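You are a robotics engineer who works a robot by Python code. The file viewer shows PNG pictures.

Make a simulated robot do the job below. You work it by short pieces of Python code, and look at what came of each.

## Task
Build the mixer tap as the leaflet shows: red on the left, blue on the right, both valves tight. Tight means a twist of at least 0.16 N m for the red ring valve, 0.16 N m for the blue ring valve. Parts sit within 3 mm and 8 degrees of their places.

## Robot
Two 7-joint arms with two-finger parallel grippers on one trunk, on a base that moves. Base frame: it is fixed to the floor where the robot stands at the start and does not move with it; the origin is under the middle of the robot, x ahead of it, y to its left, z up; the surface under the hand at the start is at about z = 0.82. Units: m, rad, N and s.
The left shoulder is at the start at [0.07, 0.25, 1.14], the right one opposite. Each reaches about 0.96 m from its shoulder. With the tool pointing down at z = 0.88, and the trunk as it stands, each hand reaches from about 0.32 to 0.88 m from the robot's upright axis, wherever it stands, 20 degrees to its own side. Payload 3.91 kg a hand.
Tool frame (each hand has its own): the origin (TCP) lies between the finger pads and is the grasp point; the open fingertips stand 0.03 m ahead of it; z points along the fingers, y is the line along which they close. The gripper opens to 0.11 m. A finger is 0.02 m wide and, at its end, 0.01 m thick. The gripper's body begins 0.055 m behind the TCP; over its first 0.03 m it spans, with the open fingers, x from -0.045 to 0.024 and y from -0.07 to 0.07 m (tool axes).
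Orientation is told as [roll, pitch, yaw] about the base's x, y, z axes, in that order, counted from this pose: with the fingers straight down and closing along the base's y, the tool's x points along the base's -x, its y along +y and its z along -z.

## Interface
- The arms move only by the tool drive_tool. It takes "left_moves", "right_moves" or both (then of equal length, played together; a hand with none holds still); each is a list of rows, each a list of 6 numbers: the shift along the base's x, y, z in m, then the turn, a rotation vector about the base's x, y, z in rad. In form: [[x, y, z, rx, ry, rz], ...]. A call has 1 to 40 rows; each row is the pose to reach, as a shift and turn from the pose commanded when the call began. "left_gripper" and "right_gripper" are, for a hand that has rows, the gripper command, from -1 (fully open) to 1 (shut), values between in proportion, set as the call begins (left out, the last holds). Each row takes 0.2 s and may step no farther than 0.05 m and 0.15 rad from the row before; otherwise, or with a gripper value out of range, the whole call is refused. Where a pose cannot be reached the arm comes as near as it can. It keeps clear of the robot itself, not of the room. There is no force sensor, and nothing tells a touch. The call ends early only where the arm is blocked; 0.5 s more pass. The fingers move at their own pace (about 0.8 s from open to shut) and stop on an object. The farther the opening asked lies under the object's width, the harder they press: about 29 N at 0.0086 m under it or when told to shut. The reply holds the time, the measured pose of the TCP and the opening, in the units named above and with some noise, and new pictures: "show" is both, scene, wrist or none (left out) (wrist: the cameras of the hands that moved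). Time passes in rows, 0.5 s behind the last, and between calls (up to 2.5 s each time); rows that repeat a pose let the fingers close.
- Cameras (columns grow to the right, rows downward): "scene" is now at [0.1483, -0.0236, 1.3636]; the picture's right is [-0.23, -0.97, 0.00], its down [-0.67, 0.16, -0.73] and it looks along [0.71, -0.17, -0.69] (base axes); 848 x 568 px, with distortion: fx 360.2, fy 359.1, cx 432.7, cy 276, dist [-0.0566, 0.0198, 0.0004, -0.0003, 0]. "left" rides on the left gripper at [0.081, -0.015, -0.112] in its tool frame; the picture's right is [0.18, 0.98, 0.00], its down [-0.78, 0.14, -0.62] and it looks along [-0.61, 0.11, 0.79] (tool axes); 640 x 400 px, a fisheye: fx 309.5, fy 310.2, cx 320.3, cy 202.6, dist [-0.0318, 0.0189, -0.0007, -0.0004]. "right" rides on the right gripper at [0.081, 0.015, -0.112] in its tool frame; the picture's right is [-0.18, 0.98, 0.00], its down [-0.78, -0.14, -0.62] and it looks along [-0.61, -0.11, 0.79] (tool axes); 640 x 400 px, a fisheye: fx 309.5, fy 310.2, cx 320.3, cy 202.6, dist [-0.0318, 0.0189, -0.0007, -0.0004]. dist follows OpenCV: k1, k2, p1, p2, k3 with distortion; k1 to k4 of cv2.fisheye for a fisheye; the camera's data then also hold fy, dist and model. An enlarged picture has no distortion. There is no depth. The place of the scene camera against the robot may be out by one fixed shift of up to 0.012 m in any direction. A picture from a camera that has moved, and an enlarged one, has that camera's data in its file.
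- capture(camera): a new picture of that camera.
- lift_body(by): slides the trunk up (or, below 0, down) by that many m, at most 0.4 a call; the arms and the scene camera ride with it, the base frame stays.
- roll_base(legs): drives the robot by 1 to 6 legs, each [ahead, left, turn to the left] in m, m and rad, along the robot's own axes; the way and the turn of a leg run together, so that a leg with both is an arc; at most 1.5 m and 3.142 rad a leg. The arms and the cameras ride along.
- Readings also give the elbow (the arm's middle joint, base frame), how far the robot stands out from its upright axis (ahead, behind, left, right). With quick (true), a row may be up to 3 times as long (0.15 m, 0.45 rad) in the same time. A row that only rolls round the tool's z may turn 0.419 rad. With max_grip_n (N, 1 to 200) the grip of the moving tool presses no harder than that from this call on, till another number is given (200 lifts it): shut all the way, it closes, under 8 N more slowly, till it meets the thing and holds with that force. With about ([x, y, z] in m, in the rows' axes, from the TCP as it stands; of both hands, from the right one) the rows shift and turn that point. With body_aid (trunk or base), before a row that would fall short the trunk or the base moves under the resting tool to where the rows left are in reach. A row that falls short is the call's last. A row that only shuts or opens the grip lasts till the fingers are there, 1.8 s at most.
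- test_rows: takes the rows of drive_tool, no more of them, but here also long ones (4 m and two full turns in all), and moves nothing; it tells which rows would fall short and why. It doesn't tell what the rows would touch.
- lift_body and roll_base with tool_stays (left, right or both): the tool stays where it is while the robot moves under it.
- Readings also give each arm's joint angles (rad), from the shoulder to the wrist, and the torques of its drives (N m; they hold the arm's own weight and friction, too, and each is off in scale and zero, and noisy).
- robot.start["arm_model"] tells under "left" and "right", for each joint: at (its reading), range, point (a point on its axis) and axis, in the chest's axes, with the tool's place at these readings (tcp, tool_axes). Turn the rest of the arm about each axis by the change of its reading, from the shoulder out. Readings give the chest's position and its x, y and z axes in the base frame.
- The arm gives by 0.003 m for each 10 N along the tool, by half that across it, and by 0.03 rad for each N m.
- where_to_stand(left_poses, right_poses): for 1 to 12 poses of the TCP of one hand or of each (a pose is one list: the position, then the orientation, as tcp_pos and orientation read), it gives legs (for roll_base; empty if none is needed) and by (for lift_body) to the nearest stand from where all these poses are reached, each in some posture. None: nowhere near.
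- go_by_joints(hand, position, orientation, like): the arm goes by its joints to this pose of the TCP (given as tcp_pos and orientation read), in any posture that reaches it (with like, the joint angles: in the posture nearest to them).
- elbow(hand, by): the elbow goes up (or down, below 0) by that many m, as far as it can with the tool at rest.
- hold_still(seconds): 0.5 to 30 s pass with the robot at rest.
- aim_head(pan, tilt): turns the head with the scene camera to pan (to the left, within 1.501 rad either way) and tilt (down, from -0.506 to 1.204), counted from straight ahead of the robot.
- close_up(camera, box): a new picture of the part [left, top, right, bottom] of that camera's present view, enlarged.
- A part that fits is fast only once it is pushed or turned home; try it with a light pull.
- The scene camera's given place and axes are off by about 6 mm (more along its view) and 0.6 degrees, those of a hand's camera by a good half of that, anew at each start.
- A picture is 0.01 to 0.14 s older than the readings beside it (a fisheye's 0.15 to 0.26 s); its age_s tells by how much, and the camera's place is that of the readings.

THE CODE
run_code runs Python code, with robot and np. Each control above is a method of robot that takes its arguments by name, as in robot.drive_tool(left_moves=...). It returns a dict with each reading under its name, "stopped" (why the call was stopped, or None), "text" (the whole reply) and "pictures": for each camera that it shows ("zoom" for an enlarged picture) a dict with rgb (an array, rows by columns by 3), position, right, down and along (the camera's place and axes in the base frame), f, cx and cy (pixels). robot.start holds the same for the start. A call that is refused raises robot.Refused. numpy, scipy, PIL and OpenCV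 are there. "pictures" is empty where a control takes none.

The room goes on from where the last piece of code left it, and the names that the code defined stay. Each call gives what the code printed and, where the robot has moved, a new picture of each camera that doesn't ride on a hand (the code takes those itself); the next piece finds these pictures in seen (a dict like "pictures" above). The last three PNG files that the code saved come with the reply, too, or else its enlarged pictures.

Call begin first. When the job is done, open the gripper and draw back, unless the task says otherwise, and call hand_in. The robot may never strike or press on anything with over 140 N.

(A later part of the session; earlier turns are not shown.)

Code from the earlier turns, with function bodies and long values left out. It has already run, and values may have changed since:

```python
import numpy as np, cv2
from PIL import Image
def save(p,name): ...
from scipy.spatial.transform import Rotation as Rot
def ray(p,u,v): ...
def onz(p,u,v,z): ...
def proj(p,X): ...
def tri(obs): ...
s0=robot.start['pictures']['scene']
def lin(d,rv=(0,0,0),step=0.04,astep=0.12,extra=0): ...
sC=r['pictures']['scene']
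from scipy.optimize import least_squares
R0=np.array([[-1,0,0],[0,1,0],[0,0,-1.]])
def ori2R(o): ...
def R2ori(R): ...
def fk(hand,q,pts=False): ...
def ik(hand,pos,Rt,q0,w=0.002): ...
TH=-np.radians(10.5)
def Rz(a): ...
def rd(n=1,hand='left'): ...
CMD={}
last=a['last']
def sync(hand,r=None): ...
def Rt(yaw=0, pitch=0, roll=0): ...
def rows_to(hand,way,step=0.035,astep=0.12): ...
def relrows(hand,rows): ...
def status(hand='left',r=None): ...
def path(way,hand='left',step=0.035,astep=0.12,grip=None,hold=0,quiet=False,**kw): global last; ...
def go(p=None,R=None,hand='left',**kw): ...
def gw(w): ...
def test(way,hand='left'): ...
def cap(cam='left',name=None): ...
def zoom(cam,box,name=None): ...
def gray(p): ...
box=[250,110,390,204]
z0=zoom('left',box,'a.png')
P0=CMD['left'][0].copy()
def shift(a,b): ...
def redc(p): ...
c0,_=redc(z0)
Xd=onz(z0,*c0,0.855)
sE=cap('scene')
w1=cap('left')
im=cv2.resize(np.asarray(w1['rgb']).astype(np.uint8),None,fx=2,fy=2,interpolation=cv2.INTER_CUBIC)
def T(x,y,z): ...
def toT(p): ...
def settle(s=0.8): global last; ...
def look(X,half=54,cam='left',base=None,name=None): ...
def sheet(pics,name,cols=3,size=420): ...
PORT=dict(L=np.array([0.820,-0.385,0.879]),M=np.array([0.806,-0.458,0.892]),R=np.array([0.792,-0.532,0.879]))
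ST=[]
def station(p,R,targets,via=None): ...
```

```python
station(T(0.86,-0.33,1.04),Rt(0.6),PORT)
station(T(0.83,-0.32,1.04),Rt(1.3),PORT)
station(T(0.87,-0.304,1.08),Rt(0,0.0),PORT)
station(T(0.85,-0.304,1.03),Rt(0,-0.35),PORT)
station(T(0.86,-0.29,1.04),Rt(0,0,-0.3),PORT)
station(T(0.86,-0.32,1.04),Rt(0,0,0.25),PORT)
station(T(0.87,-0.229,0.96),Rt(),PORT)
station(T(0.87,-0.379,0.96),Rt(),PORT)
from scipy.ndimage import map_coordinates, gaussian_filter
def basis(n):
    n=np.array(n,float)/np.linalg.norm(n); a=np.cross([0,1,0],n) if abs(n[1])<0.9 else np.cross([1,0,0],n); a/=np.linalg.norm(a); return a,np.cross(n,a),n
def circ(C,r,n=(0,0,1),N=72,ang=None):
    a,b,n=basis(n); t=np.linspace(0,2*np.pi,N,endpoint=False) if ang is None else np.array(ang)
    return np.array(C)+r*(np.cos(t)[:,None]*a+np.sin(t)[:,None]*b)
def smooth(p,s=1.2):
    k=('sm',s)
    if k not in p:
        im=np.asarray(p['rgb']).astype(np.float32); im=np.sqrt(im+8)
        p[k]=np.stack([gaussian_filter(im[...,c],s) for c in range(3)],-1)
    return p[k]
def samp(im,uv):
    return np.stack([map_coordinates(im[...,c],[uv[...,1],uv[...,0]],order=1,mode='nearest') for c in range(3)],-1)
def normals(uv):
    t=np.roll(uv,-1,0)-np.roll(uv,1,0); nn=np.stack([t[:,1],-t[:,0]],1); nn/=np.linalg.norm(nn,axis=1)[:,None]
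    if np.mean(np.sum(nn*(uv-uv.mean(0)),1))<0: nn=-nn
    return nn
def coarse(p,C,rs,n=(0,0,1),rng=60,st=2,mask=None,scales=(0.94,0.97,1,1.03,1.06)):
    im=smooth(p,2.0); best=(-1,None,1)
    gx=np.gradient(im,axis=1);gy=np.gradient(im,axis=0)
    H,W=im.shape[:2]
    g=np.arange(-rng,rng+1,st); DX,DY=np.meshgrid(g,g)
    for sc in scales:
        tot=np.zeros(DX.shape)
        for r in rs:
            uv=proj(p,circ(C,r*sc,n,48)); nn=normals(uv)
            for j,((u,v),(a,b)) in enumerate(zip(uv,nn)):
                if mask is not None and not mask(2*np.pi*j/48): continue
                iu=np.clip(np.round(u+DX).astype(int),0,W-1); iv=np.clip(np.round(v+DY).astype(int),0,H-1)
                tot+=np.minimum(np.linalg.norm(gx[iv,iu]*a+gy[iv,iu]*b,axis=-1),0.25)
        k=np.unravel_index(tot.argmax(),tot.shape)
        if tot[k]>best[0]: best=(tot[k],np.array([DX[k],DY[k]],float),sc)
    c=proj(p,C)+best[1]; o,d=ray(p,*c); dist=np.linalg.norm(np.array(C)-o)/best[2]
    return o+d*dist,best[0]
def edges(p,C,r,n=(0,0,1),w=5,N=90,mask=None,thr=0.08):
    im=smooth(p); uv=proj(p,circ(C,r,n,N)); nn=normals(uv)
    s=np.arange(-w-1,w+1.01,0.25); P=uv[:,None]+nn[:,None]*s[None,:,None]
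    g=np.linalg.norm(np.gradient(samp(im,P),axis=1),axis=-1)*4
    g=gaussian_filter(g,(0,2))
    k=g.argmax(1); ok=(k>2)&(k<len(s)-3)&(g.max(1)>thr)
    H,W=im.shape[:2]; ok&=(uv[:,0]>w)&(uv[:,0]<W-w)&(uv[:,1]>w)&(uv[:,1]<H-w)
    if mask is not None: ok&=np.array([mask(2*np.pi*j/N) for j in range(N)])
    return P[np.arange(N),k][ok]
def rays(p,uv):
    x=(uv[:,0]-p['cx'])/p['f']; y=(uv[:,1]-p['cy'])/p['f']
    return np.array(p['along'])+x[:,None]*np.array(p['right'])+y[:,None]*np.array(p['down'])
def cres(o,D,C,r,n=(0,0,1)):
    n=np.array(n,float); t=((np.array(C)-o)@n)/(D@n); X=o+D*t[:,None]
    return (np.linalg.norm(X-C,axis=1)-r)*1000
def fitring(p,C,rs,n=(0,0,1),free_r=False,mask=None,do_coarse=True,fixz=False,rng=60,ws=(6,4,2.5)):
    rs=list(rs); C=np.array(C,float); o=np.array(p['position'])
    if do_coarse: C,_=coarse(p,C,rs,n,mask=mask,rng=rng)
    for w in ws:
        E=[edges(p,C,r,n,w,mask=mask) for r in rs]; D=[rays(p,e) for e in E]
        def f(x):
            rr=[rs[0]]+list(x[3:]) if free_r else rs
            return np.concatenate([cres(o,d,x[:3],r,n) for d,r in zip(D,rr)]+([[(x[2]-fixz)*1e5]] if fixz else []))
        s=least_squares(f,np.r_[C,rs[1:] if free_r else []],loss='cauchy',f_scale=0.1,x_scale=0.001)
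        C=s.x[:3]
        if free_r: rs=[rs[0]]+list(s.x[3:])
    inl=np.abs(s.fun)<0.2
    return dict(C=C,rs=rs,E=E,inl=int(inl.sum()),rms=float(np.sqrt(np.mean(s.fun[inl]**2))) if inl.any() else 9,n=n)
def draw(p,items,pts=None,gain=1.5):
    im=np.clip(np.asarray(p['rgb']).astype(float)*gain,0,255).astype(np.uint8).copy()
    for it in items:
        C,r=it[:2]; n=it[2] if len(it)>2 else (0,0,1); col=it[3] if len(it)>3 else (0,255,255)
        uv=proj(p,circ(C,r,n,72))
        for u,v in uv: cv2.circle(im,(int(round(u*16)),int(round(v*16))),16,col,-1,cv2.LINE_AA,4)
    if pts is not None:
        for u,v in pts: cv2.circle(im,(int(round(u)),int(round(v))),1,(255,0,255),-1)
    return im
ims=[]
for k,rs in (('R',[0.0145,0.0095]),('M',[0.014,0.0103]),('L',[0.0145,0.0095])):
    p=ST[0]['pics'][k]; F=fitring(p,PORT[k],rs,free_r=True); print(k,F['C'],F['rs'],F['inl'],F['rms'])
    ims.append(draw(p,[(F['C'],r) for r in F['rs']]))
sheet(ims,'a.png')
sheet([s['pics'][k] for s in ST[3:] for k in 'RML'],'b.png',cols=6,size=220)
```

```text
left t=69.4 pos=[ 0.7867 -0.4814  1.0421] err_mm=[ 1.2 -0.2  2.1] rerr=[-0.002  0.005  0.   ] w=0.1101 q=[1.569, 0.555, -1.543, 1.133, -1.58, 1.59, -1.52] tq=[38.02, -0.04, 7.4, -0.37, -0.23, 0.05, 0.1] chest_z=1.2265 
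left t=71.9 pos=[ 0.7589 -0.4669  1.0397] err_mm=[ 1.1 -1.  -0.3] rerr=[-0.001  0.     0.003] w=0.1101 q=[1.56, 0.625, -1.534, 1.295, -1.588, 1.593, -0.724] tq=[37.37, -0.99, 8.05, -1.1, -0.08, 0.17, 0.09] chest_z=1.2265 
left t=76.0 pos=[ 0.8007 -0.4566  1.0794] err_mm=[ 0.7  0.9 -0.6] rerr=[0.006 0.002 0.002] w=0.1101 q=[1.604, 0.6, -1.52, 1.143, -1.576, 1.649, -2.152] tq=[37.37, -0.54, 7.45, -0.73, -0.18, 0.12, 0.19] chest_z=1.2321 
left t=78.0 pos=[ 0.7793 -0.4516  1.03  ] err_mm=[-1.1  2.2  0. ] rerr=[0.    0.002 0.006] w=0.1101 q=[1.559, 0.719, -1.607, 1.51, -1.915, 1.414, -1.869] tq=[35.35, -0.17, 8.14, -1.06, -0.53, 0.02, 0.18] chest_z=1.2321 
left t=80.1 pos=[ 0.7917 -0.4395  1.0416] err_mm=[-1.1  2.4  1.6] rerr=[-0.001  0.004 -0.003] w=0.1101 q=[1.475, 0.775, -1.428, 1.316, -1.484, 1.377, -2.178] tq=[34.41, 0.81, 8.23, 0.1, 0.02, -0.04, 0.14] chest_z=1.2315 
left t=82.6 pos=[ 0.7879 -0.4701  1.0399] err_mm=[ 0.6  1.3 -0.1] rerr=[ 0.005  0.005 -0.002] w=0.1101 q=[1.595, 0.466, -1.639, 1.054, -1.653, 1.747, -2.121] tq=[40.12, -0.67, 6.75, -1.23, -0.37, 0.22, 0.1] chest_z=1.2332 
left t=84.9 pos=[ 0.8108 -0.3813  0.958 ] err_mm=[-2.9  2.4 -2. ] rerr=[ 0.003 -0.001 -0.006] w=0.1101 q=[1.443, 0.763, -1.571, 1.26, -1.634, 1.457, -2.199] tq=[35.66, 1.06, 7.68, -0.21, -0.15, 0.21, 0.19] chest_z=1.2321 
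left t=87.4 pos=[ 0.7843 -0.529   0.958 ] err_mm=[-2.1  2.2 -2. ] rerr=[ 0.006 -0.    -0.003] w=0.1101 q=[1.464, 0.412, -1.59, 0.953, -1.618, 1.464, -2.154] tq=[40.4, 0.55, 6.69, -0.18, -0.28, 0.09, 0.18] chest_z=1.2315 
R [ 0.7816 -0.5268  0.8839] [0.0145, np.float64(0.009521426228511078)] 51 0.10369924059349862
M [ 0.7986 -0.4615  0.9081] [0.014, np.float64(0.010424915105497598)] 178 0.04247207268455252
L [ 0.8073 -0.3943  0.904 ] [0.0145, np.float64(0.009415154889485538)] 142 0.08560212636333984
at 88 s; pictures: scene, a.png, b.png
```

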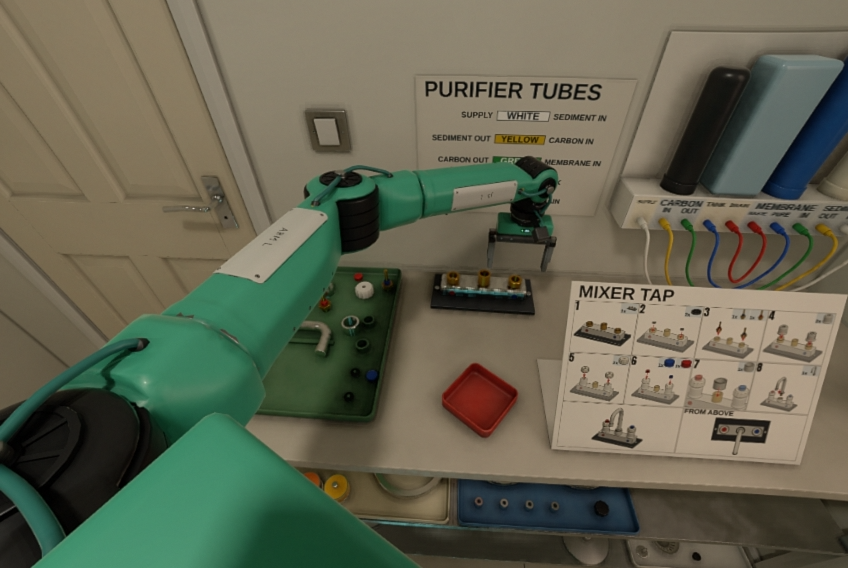

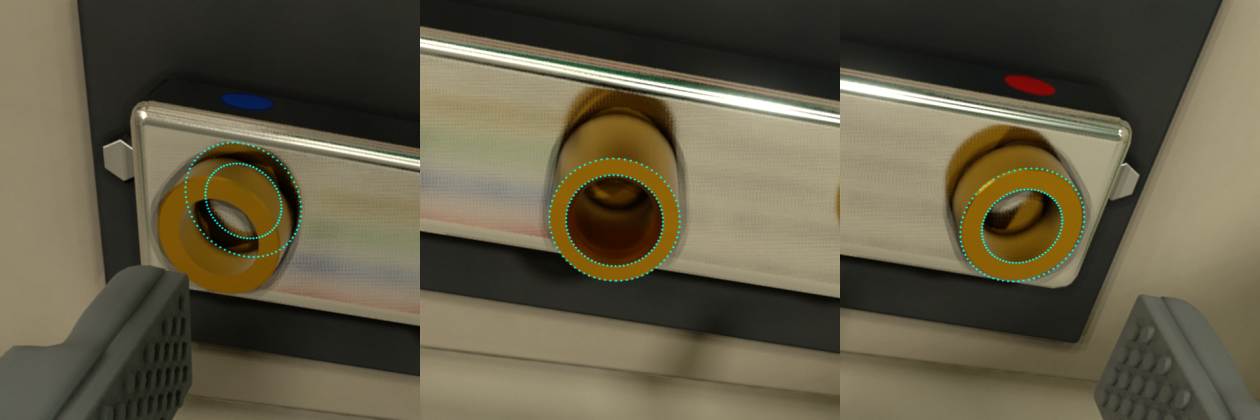

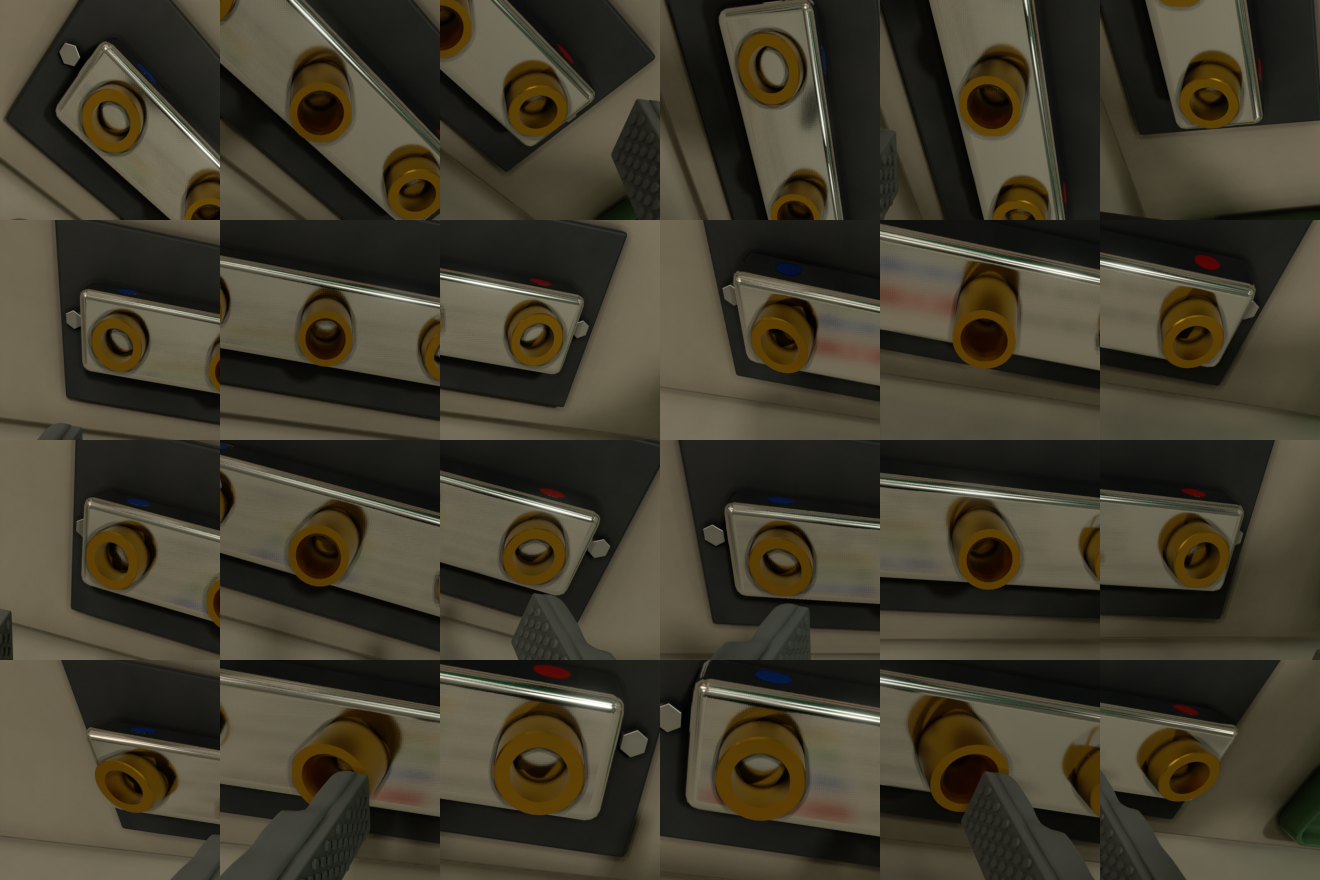

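```python
RS={'R':[0.0155,0.0101],'M':[0.015,0.0112],'L':[0.0155,0.0101]}
def ctr(p,F): return (p,*proj(p,F['C']))
FM=[(s['pics']['M'],fitring(s['pics']['M'],PORT['M'],RS['M'],free_r=True)) for s in ST[:9]]
X,res=tri([ctr(p,F) for p,F in FM]); print(X,res,[F['inl'] for p,F in FM])
print([round(RS['M'][0]*np.linalg.norm(X-p['position'])/np.linalg.norm(F['C']-p['position']),5) for p,F in FM])
PORT['M']=X
FL=[(s['pics']['L'],fitring(s['pics']['L'],X+T(0,0.075,-0.012),RS['L'],free_r=True,rng=30)) for s in ST[:10]]
g=[(p,F) for p,F in FL if F['inl']>110]
X,res=tri([ctr(p,F) for p,F in g]); print(X,res,[F['inl'] for p,F in FL]); PORT['L']=X
print([round(RS['L'][0]*np.linalg.norm(X-p['position'])/np.linalg.norm(F['C']-p['position']),5) for p,F in g])
Xr=2*PORT['M']-PORT['L']; Xr[2]=PORT['L'][2]
FR=[(s['pics']['R'],fitring(s['pics']['R'],Xr,RS['R'],free_r=True,rng=24)) for s in ST]
g=[(p,F) for p,F in FR if F['inl']>110]
X,res=tri([ctr(p,F) for p,F in g]); print(X,res,[F['inl'] for p,F in FR]); PORT['R']=X
print({k:toT(v) for k,v in PORT.items()})
```

```text
[ 0.8075 -0.462   0.889 ] [0.0003, 0.0021, 0.001, 0.0002, 0.0026, 0.0016, 0.0009, 0.0013, 0.0017] [178, 174, 169, 175, 179, 176, 179, 178, 178]
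[np.float64(0.01521), np.float64(0.01515), np.float64(0.01526), np.float64(0.01516), np.float64(0.01513), np.float64(0.01511), np.float64(0.01513), np.float64(0.01517), np.float64(0.01521)]
[ 0.8204 -0.3872  0.8775] [0.0003, 0.0019, 0.0018, 0.0002, 0.0028, 0.0017, 0.0008, 0.0011, 0.002, 0.0018] [141, 111, 141, 121, 130, 144, 119, 150, 125, 158]
[np.float64(0.01622), np.float64(0.01638), np.float64(0.01626), np.float64(0.01608), np.float64(0.01636), np.float64(0.01615), np.float64(0.01596), np.float64(0.01615), np.float64(0.0163), np.float64(0.01621)]
[ 0.793  -0.5364  0.8795] [0.0003, 0.0012, 0.0004, 0.0034, 0.0012, 0.0019, 0.0012, 0.0012, 0.0014, 0.0012] [140, 116, 42, 164, 156, 142, 133, 143, 141, 114, 150]
{'L': array([ 0.8773, -0.2312,  0.8775]), 'M': array([ 0.8782, -0.3071,  0.889 ]), 'R': array([ 0.8775, -0.3829,  0.8795])}
at 88 s; pictures: none, as the robot has not moved
```

```python
RS={'R':[0.016,0.0104],'M':[0.015,0.0112],'L':[0.016,0.0104]}
OBS=[]
for i,s in enumerate(ST):
    for k in 'LMR':
        p=s['pics'][k]
        if p is None: continue
        F=fitring(p,PORT[k],RS[k],free_r=True,rng=26)
        if F['inl']>100:
            o=np.array(p['position']); Ds=[]
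            for e,r in zip(F['E'],F['rs']):
                D=rays(p,e); ok=np.abs(cres(o,D,F['C'],r))<0.3; Ds.append(D[ok][::2])
            OBS.append((i,k,Ds))
print(len(OBS))
def camR(p): return np.stack([p['right'],p['down'],p['along']],1)
def corr_pose(p,he,dn=np.zeros(6)):
    Rc=camR(p); o=np.array(p['position'])
    dR=Rot.from_rotvec(dn[3:]).as_matrix()@Rc@Rot.from_rotvec(he[3:]).as_matrix()@np.linalg.inv(Rc)
    return o+Rc@he[:3]+dn[:3],dR
def ba(x):
    he=x[:6]; P=dict(zip('LMR',x[6:15].reshape(3,3))); rr={'L':x[15:17],'R':x[15:17],'M':x[17:19]}; dn=x[19:].reshape(-1,6)
    out=[he[:3]/0.004,he[3:]/0.006,(dn[:,:3]/0.0012).ravel(),(dn[:,3:]/0.0015).ravel()]
    for i,k,Ds in OBS:
        o,dR=corr_pose(ST[i]['base'],he,dn[i])
        for D,r in zip(Ds,rr[k]): out.append(cres(o,D@dR.T,P[k],r)/0.2)
    return np.concatenate(out)
x0=np.r_[np.zeros(6),PORT['L'],PORT['M'],PORT['R'],0.016,0.0104,0.015,0.0112,np.zeros(6*len(ST))]
s=least_squares(ba,x0,x_scale=0.001); x=s.x
cov=np.linalg.inv(s.jac.T@s.jac); sd=np.sqrt(np.diag(cov))
print('he',x[:6],sd[:6]); print('ports',[toT(v) for v in x[6:15].reshape(3,3)],sd[6:15]); print('radii',x[15:19]*1000,sd[15:19]*1000)
print(x[19:].reshape(-1,6)*1000); print(np.sqrt(np.mean(s.fun[6+6*len(ST):]**2))*0.2)
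for i,st in enumerate(ST):
    print(np.round((st['tcp']-st['cmd'][0])*1000,1), np.round((st['tcp']+x[19:].reshape(-1,6)[i,:3]-st['cmd'][0])*1000,1), st['R'].T@(st['base']['position']-st['tcp']))
```

```text
32
he [-0.0009  0.0034  0.0055 -0.0025  0.0001 -0.0009] [0.0009 0.0015 0.0019 0.0012 0.0023 0.0027]
ports [array([ 0.8785, -0.2344,  0.8873]), array([ 0.8792, -0.3069,  0.8988]), array([ 0.8798, -0.3795,  0.8869])] [0.0009 0.001  0.0023 0.0009 0.0009 0.0023 0.0009 0.001  0.0023]
radii [15.3849 10.0391 14.4526 10.7508] [0.0984 0.0643 0.0922 0.0689]
[[ 0.3981  0.1313  0.1357  2.2287  1.4699  0.2706]
 [ 1.7234  1.2728  0.854   0.0116 -0.4675 -0.6025]
 [-0.1788 -2.3946 -0.234  -1.0548  0.3021 -0.7461]
 [-0.5391 -0.0651 -0.712  -0.2234  0.9278  1.0652]
 [ 0.6115 -0.2526 -0.1648  0.1166  0.4436  0.9207]
 [-0.0627 -0.1801 -1.8776  1.3471  0.4715 -1.5064]
 [-0.1676 -0.3428  0.0825 -0.8348 -1.7871 -0.8568]
 [-0.047  -0.5344 -0.5978 -0.6538 -0.5696 -0.3983]
 [ 0.0788  0.6213 -1.4994  0.2305  0.8866 -0.4294]
 [-0.8933 -0.6136  1.7132 -2.1211 -0.3636  1.0418]
 [-0.9233  2.358   2.3004  0.2827 -0.5042  1.461 ]]
0.10671123751130185
[-0.1  0.2 -2.1] [ 0.3  0.3 -2. ] [ 0.0805 -0.0154 -0.1123]
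[-0.5  0.7 -0.4] [1.2 1.9 0.5] [ 0.0792 -0.0153 -0.1114]
[-1.2 -0.6  0.6] [-1.4 -3.   0.4] [ 0.0806 -0.0133 -0.1108]
[ 1.2 -0.1  1.8] [ 0.7 -0.2  1.1] [ 0.08   -0.0148 -0.1106]
[ 1.1 -1.3 -0.3] [ 1.7 -1.6 -0.5] [ 0.0797 -0.0145 -0.1118]
[ 0.7  1.  -0.7] [ 0.6  0.8 -2.6] [ 0.0818 -0.0144 -0.1119]
[-1.1  2.4  0.3] [-1.2  2.1  0.4] [ 0.081  -0.0139 -0.1103]
[-1.3  2.3  1.7] [-1.3  1.7  1.1] [ 0.0817 -0.0149 -0.1106]
[ 0.8  1.4 -0.2] [ 0.9  2.  -1.7] [ 0.0814 -0.0148 -0.1117]
[-2.8  2.7 -1.7] [-3.7  2.1  0. ] [ 0.08   -0.0164 -0.1126]
[-2.   2.6 -2.1] [-2.9  5.   0.2] [ 0.0798 -0.0141 -0.1112]
at 88 s; pictures: none, as the robot has not moved
```

```python
def ba(x):
    he=x[:6]; P=dict(zip('LMR',x[6:15].reshape(3,3))); rr={'L':x[15:17],'R':x[15:17],'M':x[17:19]}; dn=x[19:].reshape(-1,6)
    out=[he[:3]/0.004,he[3:]/0.006,(dn[:,:3]/0.0012).ravel(),(dn[:,3:]/0.0015).ravel()]
    for i,k,Ds in OBS:
        o,dR=corr_pose(ST[i]['base'],he,dn[i]); sc=0.27/np.linalg.norm(P[k]-o)
        for D,r in zip(Ds,rr[k]): out.append(cres(o,D@dR.T,P[k],r)*sc/0.3)
    return np.concatenate(out)
s=least_squares(ba,x0,x_scale=0.001); x=s.x
cov=np.linalg.inv(s.jac.T@s.jac); sd=np.sqrt(np.diag(cov))
print('he',x[:6],sd[:6]); print('ports',[toT(v) for v in x[6:15].reshape(3,3)],sd[6:15]); print('radii',x[15:19]*1000,sd[15:19]*1000)
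print(x[19:].reshape(-1,6)*1000); print(np.sqrt(np.mean(s.fun[6+6*len(ST):]**2))*0.3)
PP=x[6:15].reshape(3,3); print(np.linalg.norm(PP[0]-PP[2]))
```

```text
he [-0.0006  0.0028  0.0018 -0.0025  0.0005 -0.0014] [0.001  0.0015 0.0019 0.0015 0.0025 0.003 ]
ports [array([ 0.8788, -0.2321,  0.8826]), array([ 0.8796, -0.3069,  0.8945]), array([ 0.8803, -0.3816,  0.8822])] [0.0009 0.001  0.0023 0.0009 0.0009 0.0023 0.0009 0.001  0.0023]
radii [15.8448 10.3426 14.8877 11.0714] [0.1013 0.0664 0.0947 0.0711]
[[ 0.291   0.1051  0.0615  1.6517  0.6812  0.0664]
 [-0.0762  1.3393 -0.1545  0.3949  0.1941 -0.3778]
 [-0.1325 -1.0553 -0.6632 -0.444   0.289  -0.4416]
 [-0.2348 -0.6441 -0.0793 -0.4442  0.4252  0.8794]
 [ 0.054  -0.0366  0.4632  0.1072  0.1584  0.7871]
 [ 0.3945 -0.2748 -0.1517  0.8647 -0.1516 -1.5042]
 [-0.2325 -0.449   0.6491 -0.3958 -1.0325 -0.7831]
 [ 0.3939 -0.2043  0.1724 -0.2565 -0.5032 -0.2623]
 [ 0.192  -0.1327 -1.0387  0.0562  0.4337 -0.4852]
 [-0.0105  1.2072  0.0936 -1.4251 -0.3368  1.2298]
 [-0.6389  0.1452  0.6476 -0.1899 -0.0248  1.1036]]
0.11005007919539839
0.14949843510801653
at 88 s; pictures: none, as the robot has not moved
```

```python
def ba2(x):
    P=x[6:15].reshape(3,3)
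    return np.r_[ba(x),(np.linalg.norm(P[0]-P[2])-0.15)/0.00005,(P[0,2]-P[2,2])/0.0001]
s=least_squares(ba2,x,x_scale=0.001); x=s.x
HE={'left':x[:6].copy(),'right':np.zeros(6),'scene':np.zeros(6)}
PORT=dict(zip('LMR',x[6:15].reshape(3,3).copy())); RS={'L':list(x[15:17]),'R':list(x[15:17]),'M':list(x[17:19])}
d=PORT['L']-PORT['R']; TH=np.arctan2(-d[0],d[1]); print(np.degrees(TH),HE['left'],RS,{k:toT(v) for k,v in PORT.items()})
def fixpic(p,cam):
    he=HE[cam]; o,dR=corr_pose(p,he); q=dict(p); q['position']=o
    Rc=dR@camR(p); U,_,Vt=np.linalg.svd(Rc); Rc=U@Vt
    q['right'],q['down'],q['along']=Rc[:,0],Rc[:,1],Rc[:,2]; q['cam']=cam
    return q
def cap(cam='left',name=None):
    p=fixpic(robot.capture(camera=cam)['pictures'][cam],cam)
    if name: save(p,name)
    return p
def zoom(cam,box,name=None):
    p=fixpic(robot.close_up(camera=cam,box=[int(round(b)) for b in box])['pictures']['zoom'],cam)
    if name: save(p,name)
    return p
# nominal camera pose in the tool frame
Rct=np.mean([st['R'].T@camR(st['base']) for st in ST],0); U,_,Vt=np.linalg.svd(Rct); Rct=U@Vt
oct_=np.mean([st['R'].T@(st['base']['position']-st['tcp']) for st in ST],0); print(oct_,Rct)
oct_=np.array([0.081,-0.015,-0.112])
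def toolpic(p):
    q=dict(p); he=HE['left']; q['position']=oct_+Rct@he[:3]; Rc=Rct@Rot.from_rotvec(he[3:]).as_matrix()
    q['right'],q['down'],q['along']=Rc[:,0],Rc[:,1],Rc[:,2]; return q
def toolpose(p):
    q=toolpic(p); R=camR(p)@camR(q).T; return np.array(p['position'])-R@q['position'],R
def grip(w=None,g=None,n=None,hand='left',rows=1,quiet=False):
    kw={} if n is None else dict(max_grip_n=n)
    return go(hand=hand,grip=gw(w) if g is None else g,hold=rows-1,quiet=quiet,**kw)
go(T(0.75,-0.25,1.0),Rt())
FP={}
for w in (0.10,0.05,0.0):
    grip(w); settle()
    b=toolpic(cap()); ww=last['left_gripper_width']
    FP[w]=(ww,[toolpic(look([0,sg*(ww/2+0.003),0.022],base=b)) for sg in (-1,1)])
ims=[]
for w,(ww,ps) in FP.items():
    for sg,p in zip((-1,1),ps):
        pts=proj(p,[[xx,sg*(ww/2+dy),0.03] for xx in (-0.01,-0.005,0,0.005,0.01) for dy in (0,0.01)]+[[0.01,sg*ww/2,zz] for zz in (0.02,0.01,0)])
        im=draw(p,[],gain=2)
        for u,v in pts: cv2.circle(im,(int(u),int(v)),3,(255,0,255),-1)
        ims.append(im)
sheet(ims[:2]+ims[4:5],'a.png',cols=3,size=640);sheet(ims[2:4],'b.png',cols=2,size=640); print({w:v[0] for w,v in FP.items()})
```

```text
-9.95550002131463 [-0.0003  0.0029  0.0015 -0.0016 -0.0006 -0.0028] {'L': [np.float64(0.015895510275047868), np.float64(0.010374220400091939)], 'R': [np.float64(0.015895510275047868), np.float64(0.010374220400091939)], 'M': [np.float64(0.01493366179840091), np.float64(0.011105086195782349)]} {'L': array([ 0.8767, -0.2403,  0.8819]), 'M': array([ 0.8768, -0.3153,  0.894 ]), 'R': array([ 0.8767, -0.3903,  0.8818])}
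[ 0.0805 -0.0147 -0.1114] [[ 0.1784 -0.7756 -0.6054]
 [ 0.984   0.1408  0.1096]
 [ 0.0002 -0.6153  0.7883]]
left t=90.1 pos=[ 0.6956 -0.3764  1.0002] err_mm=[ 0.1 -0.5  0.2] rerr=[ 0.002  0.004 -0.002] w=0.1101 q=[1.497, 0.881, -1.571, 1.703, -1.623, 1.522, -1.869] tq=[30.12, 0.14, 8.22, -0.57, -0.04, 0.18, 0.1] chest_z=1.2324 
left t=90.7 pos=[ 0.6953 -0.3767  1.0003] err_mm=[-0.2 -0.8  0.3] rerr=[ 0.004  0.005 -0.002] w=0.1002 q=[1.497, 0.88, -1.571, 1.702, -1.623, 1.522, -1.869] tq=[30.42, 1.09, 8.3, -0.22, -0.18, 0.14, 0.15] chest_z=1.2324 
left t=92.4 pos=[ 0.6951 -0.3763  1.0005] err_mm=[-0.4 -0.4  0.5] rerr=[ 0.005 -0.002  0.002] w=0.0502 q=[1.499, 0.881, -1.573, 1.705, -1.628, 1.524, -1.861] tq=[30.32, 0.83, 8.44, -0.76, -0.09, 0.18, 0.07] chest_z=1.2324 
left t=94.0 pos=[ 0.6951 -0.3764  1.0007] err_mm=[-0.4 -0.5  0.7] rerr=[-0.001  0.001  0.001] w=0.0 q=[1.497, 0.881, -1.569, 1.705, -1.625, 1.52, -1.862] tq=[30.93, -0.16, 8.2, -0.53, -0.11, 0.21, 0.18] chest_z=1.2324 
{0.1: 0.1002, 0.05: 0.0502, 0.0: 0.0}
at 95 s; pictures: scene, a.png, b.png
```

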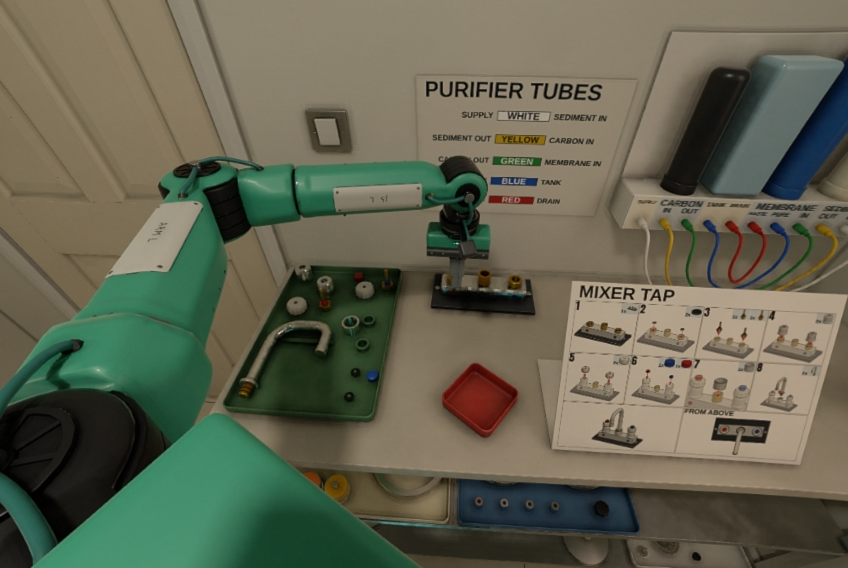

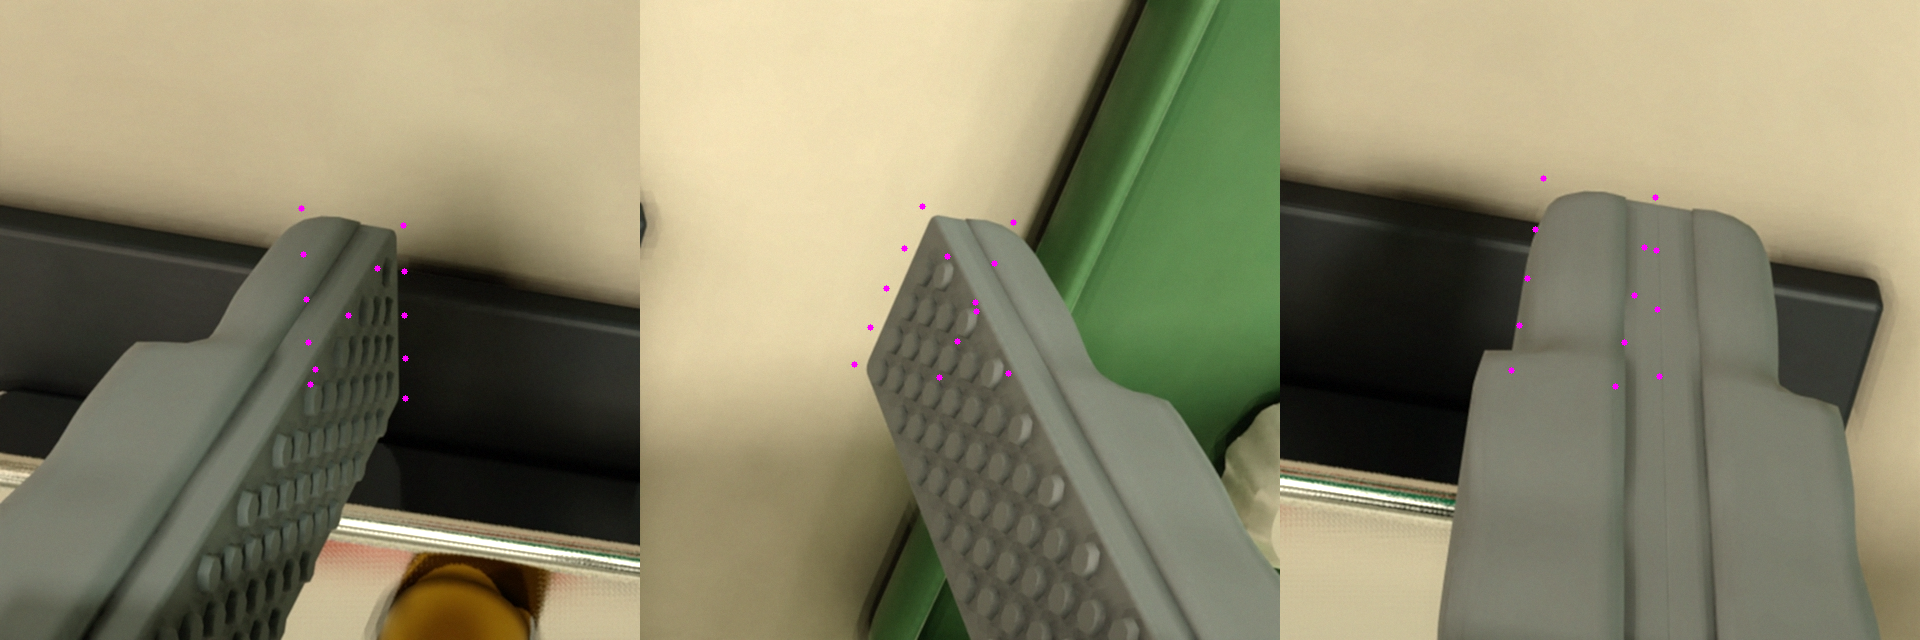

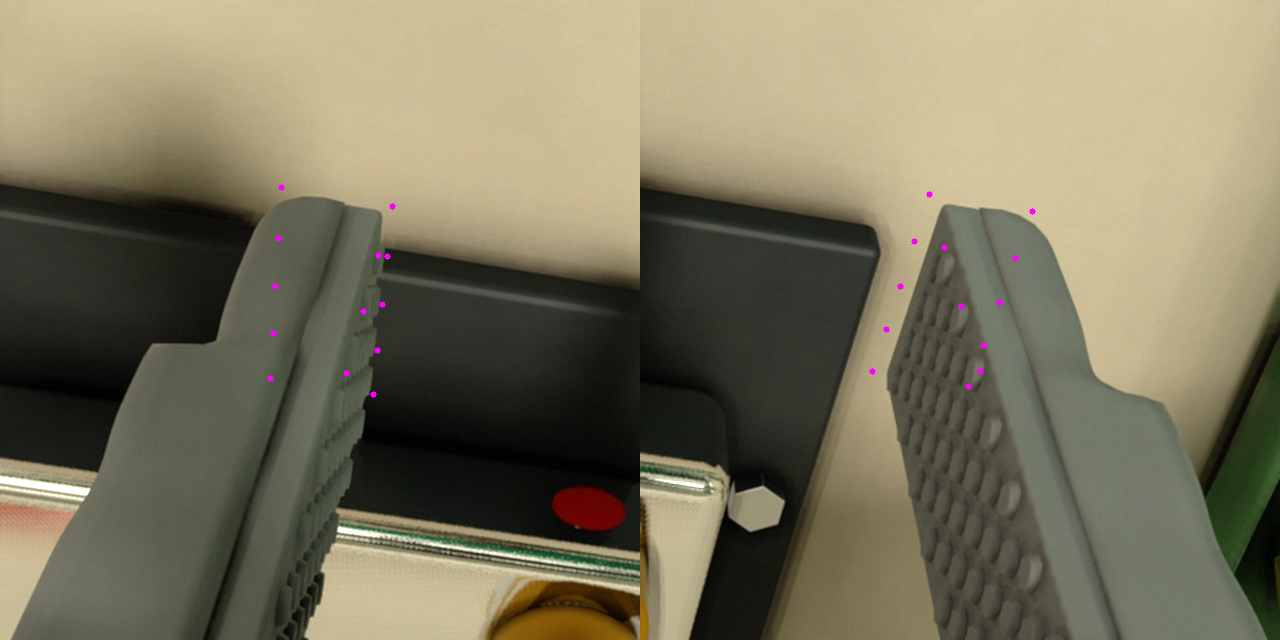

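```python
px=dict(wA=(349,395,0.843),wB=(355,371,0.843),capB=(372,374,0.843),collar=(350,320,0.855),ring1=(368,319,0.843),ring2=(362,343,0.843),vR=(326,300,0.85),vB=(386,282,0.85),capR=(359,275,0.843),h1=(296,302,0.85),h2=(364,288,0.85),s1=(304,268,0.87),s2=(325,281,0.87))
PART={k:onz(sE,*v) for k,v in px.items()}
print({k:toT(v) for k,v in PART.items()})
grip(0.11)
ST0=ST; ST=[]
near={k:PART[k] for k in ('wA','wB','capB')}
station(T(0.60,-0.09,0.98),Rt(),near)
station(T(0.55,-0.07,0.93),Rt(),near)
station(T(0.60,-0.10,0.94),Rt(1.2),near)
sheet([s['pics'][k] for s in ST for k in near],'a.png')
save(ST[0]['base'],'b.png')
```

```text
{'wA': array([ 0.5598, -0.0657,  0.843 ]), 'wB': array([ 0.6129, -0.0635,  0.843 ]), 'capB': array([ 0.6095, -0.0987,  0.843 ]), 'collar': array([ 0.7339, -0.0224,  0.855 ]), 'ring1': array([ 0.7511, -0.0577,  0.843 ]), 'ring2': array([ 0.6828, -0.0606,  0.843 ]), 'vR': array([0.7943, 0.0535, 0.85  ]), 'vB': array([ 0.8706, -0.0763,  0.85  ]), 'capR': array([0.898 , 0.0006, 0.843 ]), 'h1': array([0.7808, 0.1227, 0.85  ]), 'h2': array([ 0.8439, -0.0267,  0.85  ]), 's1': array([0.8814, 0.1359, 0.87  ]), 's2': array([0.8385, 0.0664, 0.87  ])}
left t=95.8 pos=[ 0.6929 -0.3745  1.0006] err_mm=[-2.6  1.4  0.6] rerr=[ 0.004  0.004 -0.   ] w=0.11 q=[1.497, 0.881, -1.569, 1.703, -1.623, 1.524, -1.864] tq=[30.13, 1.01, 8.41, 0.01, -0.13, 0.13, 0.1] chest_z=1.2324 
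left t=97.8 pos=[ 0.575  -0.192   0.9796] err_mm=[-0.4  0.4 -0.4] rerr=[0.001 0.002 0.001] w=0.11 q=[1.414, 1.401, -1.599, 2.29, -1.712, 1.449, -1.791] tq=[15.58, 2.2, 6.93, 0.3, -0.05, 0.19, 0.19] chest_z=1.2316 
left t=100.5 pos=[ 0.5309 -0.1627  0.9289] err_mm=[ 1.3  1.3 -1.1] rerr=[0.001 0.002 0.001] w=0.11 q=[1.288, 1.468, -1.674, 2.386, -1.876, 1.332, -1.731] tq=[12.33, 4.48, 6.14, 1.39, -0.16, 0.21, 0.2] chest_z=1.2306 
left t=103.9 pos=[ 0.5737 -0.2008  0.9392] err_mm=[ 0.   1.4 -0.8] rerr=[ 0.004  0.005 -0.   ] w=0.11 q=[1.316, 1.354, -1.613, 2.253, -1.798, 1.384, -0.567] tq=[16.67, 3.69, 7.15, 1.22, -0.07, 0.16, 0.15] chest_z=1.2309
at 105 s; pictures: scene, a.png, b.png
```

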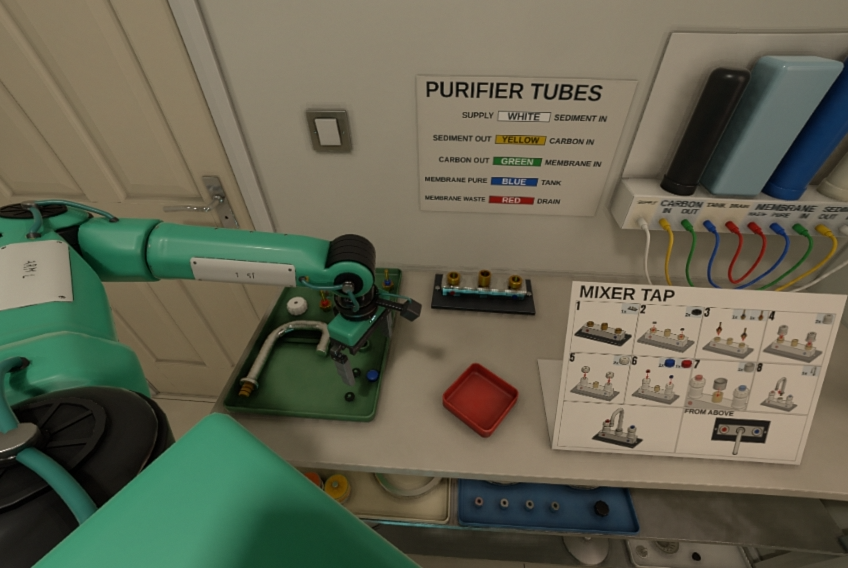

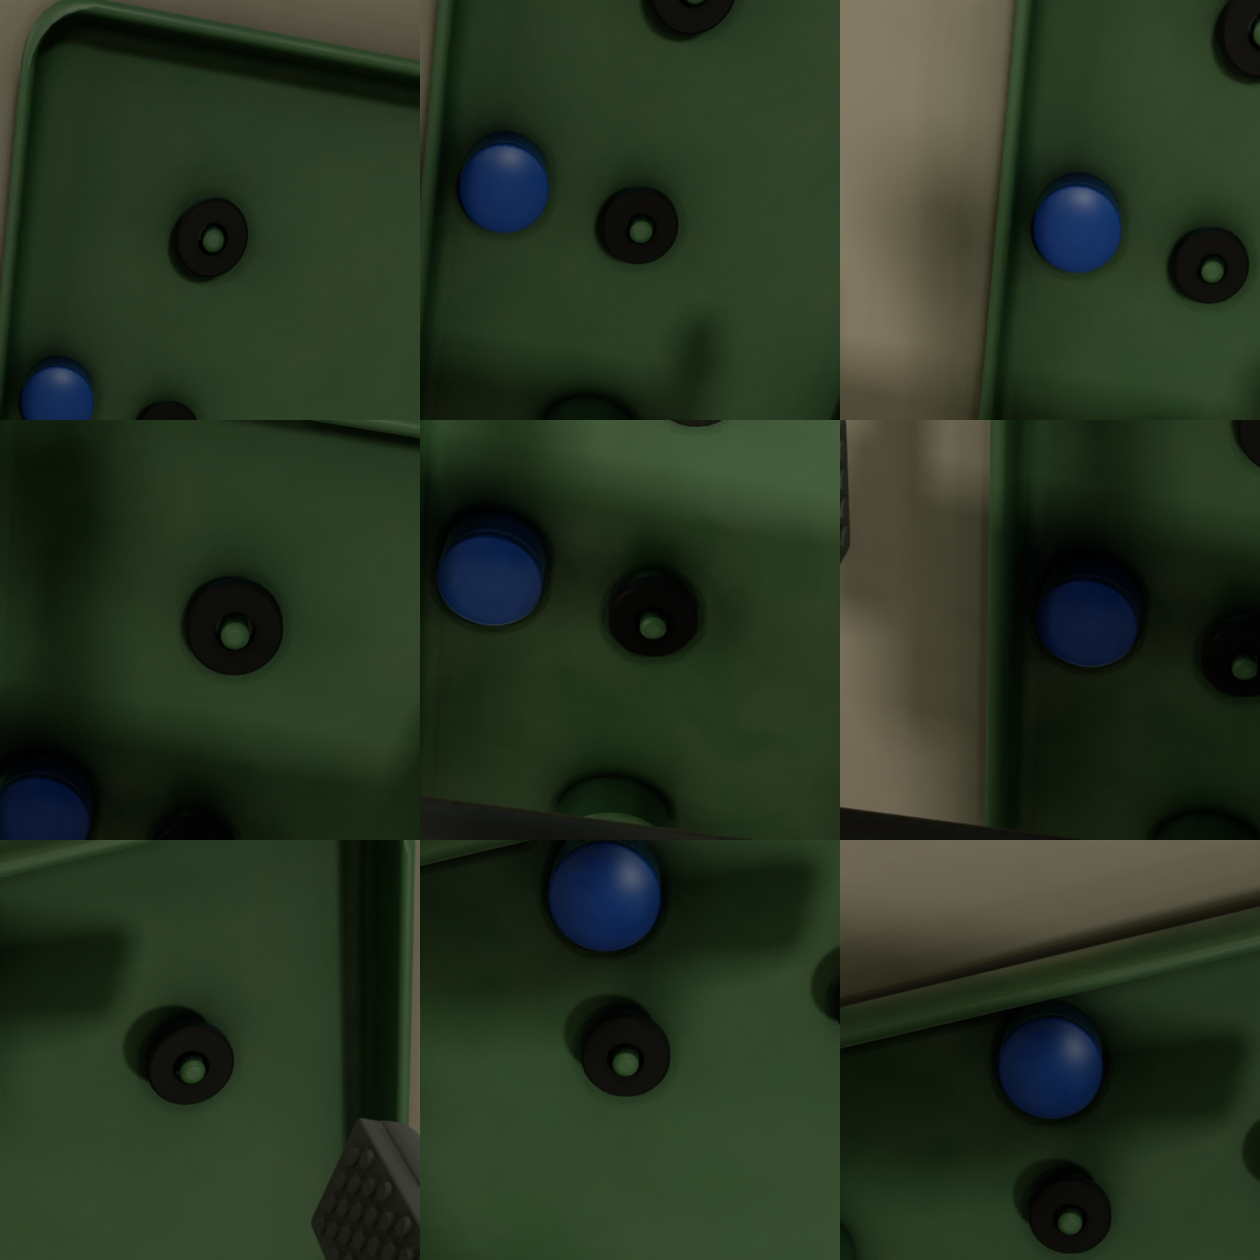

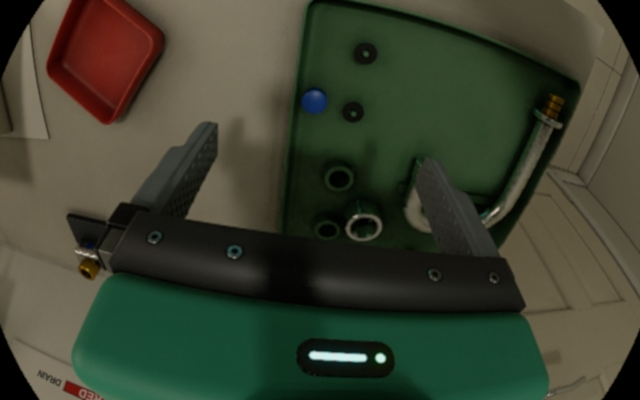

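```python
def sp(i,k,uv,size=420,cols=3):  # sheet pixel -> (pic,u,v)
    p=ST[i]['pics'][k]; return (p,(uv[0]%size+0.5)*640/size-0.5,(uv[1]%size+0.5)*640/size-0.5)
pegA,res=tri([sp(0,'wA',(213,240)),sp(1,'wA',(234,635)),sp(2,'wA',(192,1071))]);print(toT(pegA),res)
pegB,res=tri([sp(0,'wB',(641,231)),sp(1,'wB',(652,627)),sp(2,'wB',(625,1063))]);print(toT(pegB),res)
cB,res=tri([sp(0,'capB',(1077,229)),sp(1,'capB',(1088,623)),sp(2,'capB',(1051,1068))]);print(toT(cB),res)
PART['wA']=pegA-[0,0,0.003];PART['wB']=pegB-[0,0,0.003];PART['capB']=cB
near={k:PART[k] for k in ('wA','wB','capB')}
# camera on the right of the tray, looking left and low
R=Rz(TH)@Rot.from_rotvec([0.5,0,0]).as_matrix()@Rz(1.57)@R0
test([(T(0.59,-0.13,0.94),R),(T(0.59,-0.125,0.90),R)])
```

```text
[ 0.5597 -0.06    0.8358] [0.0008, 0.0003, 0.0007]
[ 0.6154 -0.058   0.8354] [0.0008, 0.0003, 0.0007]
[ 0.6122 -0.0935  0.8319] [0.0006, 0.0002, 0.0008]
every row is in reach
at 105 s; pictures: scene
```

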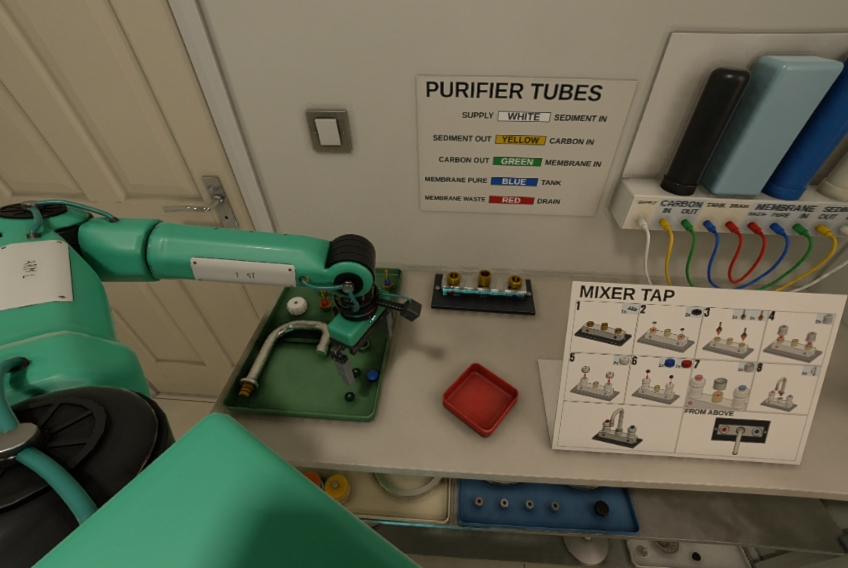

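```python
d=station(T(0.59,-0.125,0.90),R,near,via=[(T(0.59,-0.13,0.94),R)])
def crop(p,X,half=100,gain=3,size=640):
    u,v=proj(p,X); im=np.asarray(p['rgb']).astype(float)
    M=np.array([[size/(2*half),0,-(u-half)*size/(2*half)],[0,size/(2*half),-(v-half)*size/(2*half)]])
    q=dict((k,p[k]) for k in p if isinstance(k,str)); s=size/(2*half)
    q['rgb']=np.clip(cv2.warpAffine(im,M,(size,size),flags=cv2.INTER_CUBIC)*gain,0,255).astype(np.uint8)
    q['f']=p['f']*s; q['cx']=p['cx']*s+M[0,2]; q['cy']=p['cy']*s+M[1,2]
    return q
cr=[crop(d['pics'][k],near[k],110) for k in near]
sheet(cr,'a.png',size=640)
```

```text
left t=107.0 pos=[ 0.5605 -0.2247  0.9001] err_mm=[1.  0.4 0.1] rerr=[ 0.002 -0.002  0.002] w=0.11 q=[1.407, 0.983, -1.845, 2.131, -1.834, 1.775, 0.089] tq=[22.74, 1.55, 6.49, 1.4, -0.22, 0.47, 0.09] chest_z=1.2258
at 108 s; pictures: scene, a.png
```

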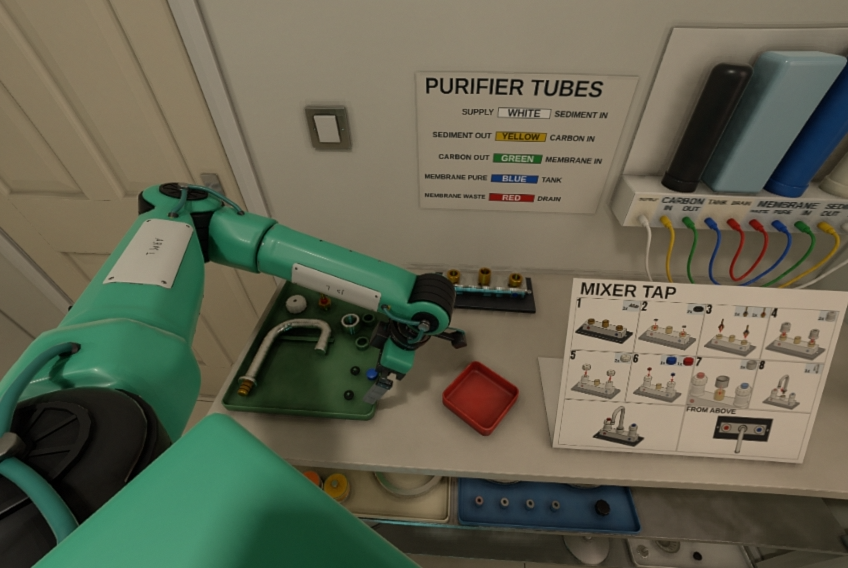

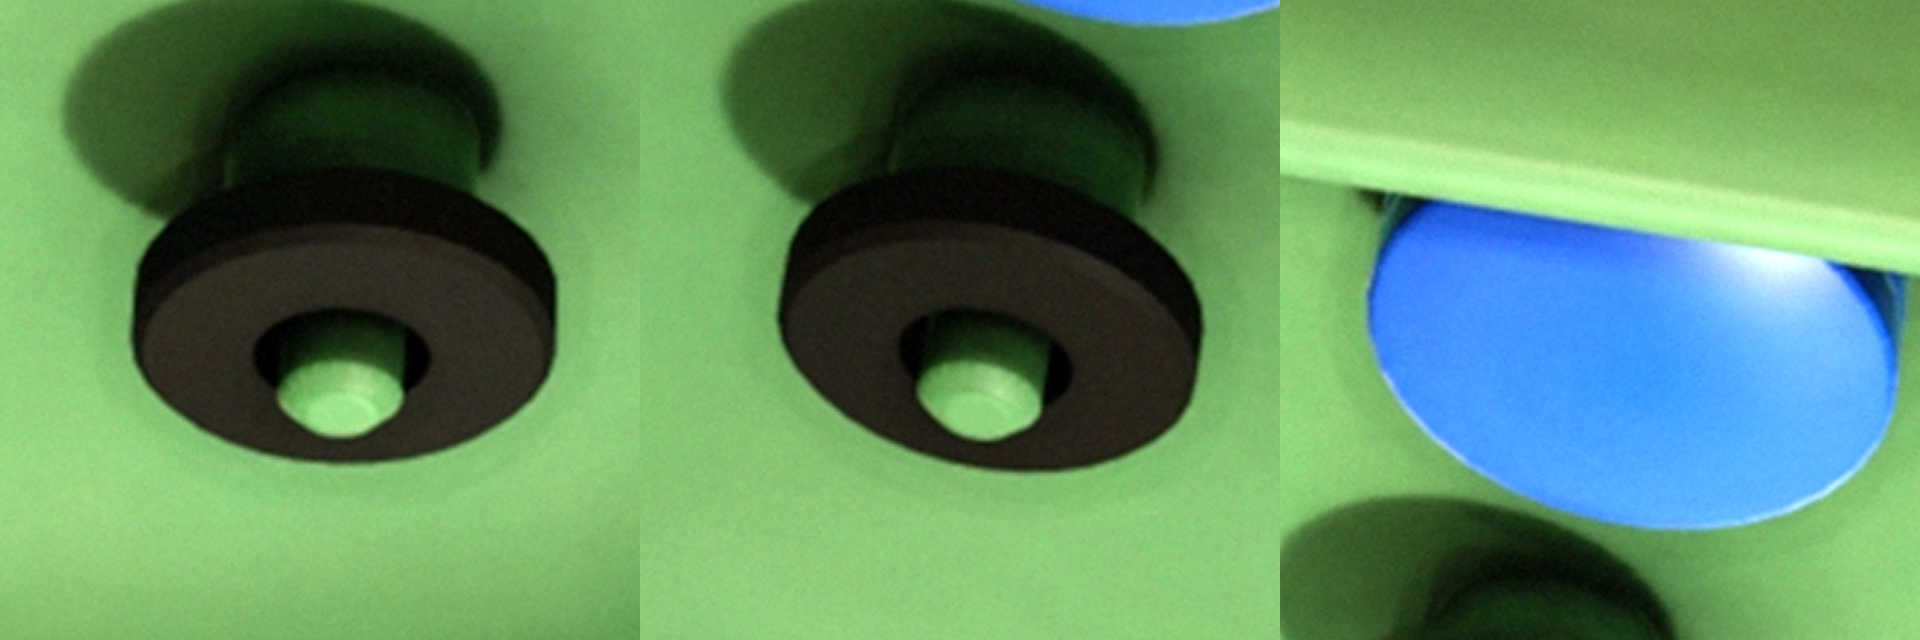

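```python
def onaxis(p,u,v,C,r=0):
    # height at which the ray meets the near side of a vertical cylinder of radius r round C
    o,d=ray(p,u,v); dh=d[:2]; t=((np.array(C[:2])-o[:2])@dh)/(dh@dh)-r/np.linalg.norm(dh); return (o+d*t)[2]
for k,c,off in (('wA',cr[0],0),('wB',cr[1],640)):
    top=(343,411) if k=='wA' else (983-640,412)
    uvs={'wA':[(213,240),(234,635),(192,1071)],'wB':[(641,231),(652,627),(625,1063)]}[k]
    X,res=tri([sp(i,k,uv) for i,uv in enumerate(uvs)]+[(c,*top)]); print(k,toT(X),res)
    PART[k]=X
c=cr[0]; X=PART['wA']; dist=(X-c['position'])@c['along']; print('mm/px',dist/c['f']*1000, 'dia',(556-134)*dist/c['f']*1000,'hole',(431-253)*dist/c['f']*1000)
C=onz(c,343,411,X[2])
print('top',onaxis(c,343,347,C),'near top edge',onaxis(c,345,226,C,0.0086),'near bottom',onaxis(c,345,168,C,0.0086),'pedestal base',onaxis(c,350,66,C,0.0055))
```

```text
wA [ 0.5593 -0.0604  0.8374] [0.001, 0.0, 0.001, 0.0007]
wB [ 0.6145 -0.0584  0.8372] [0.001, 0.0, 0.0011, 0.0008]
mm/px 0.04518885008479757 dia 19.069694735784573 hole 8.043615315093968
top 0.8340017834723549 near top edge 0.8333841329517089 near bottom 0.8303159243032381 pedestal base 0.8225311783991814
at 108 s; pictures: none, as the robot has not moved
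```

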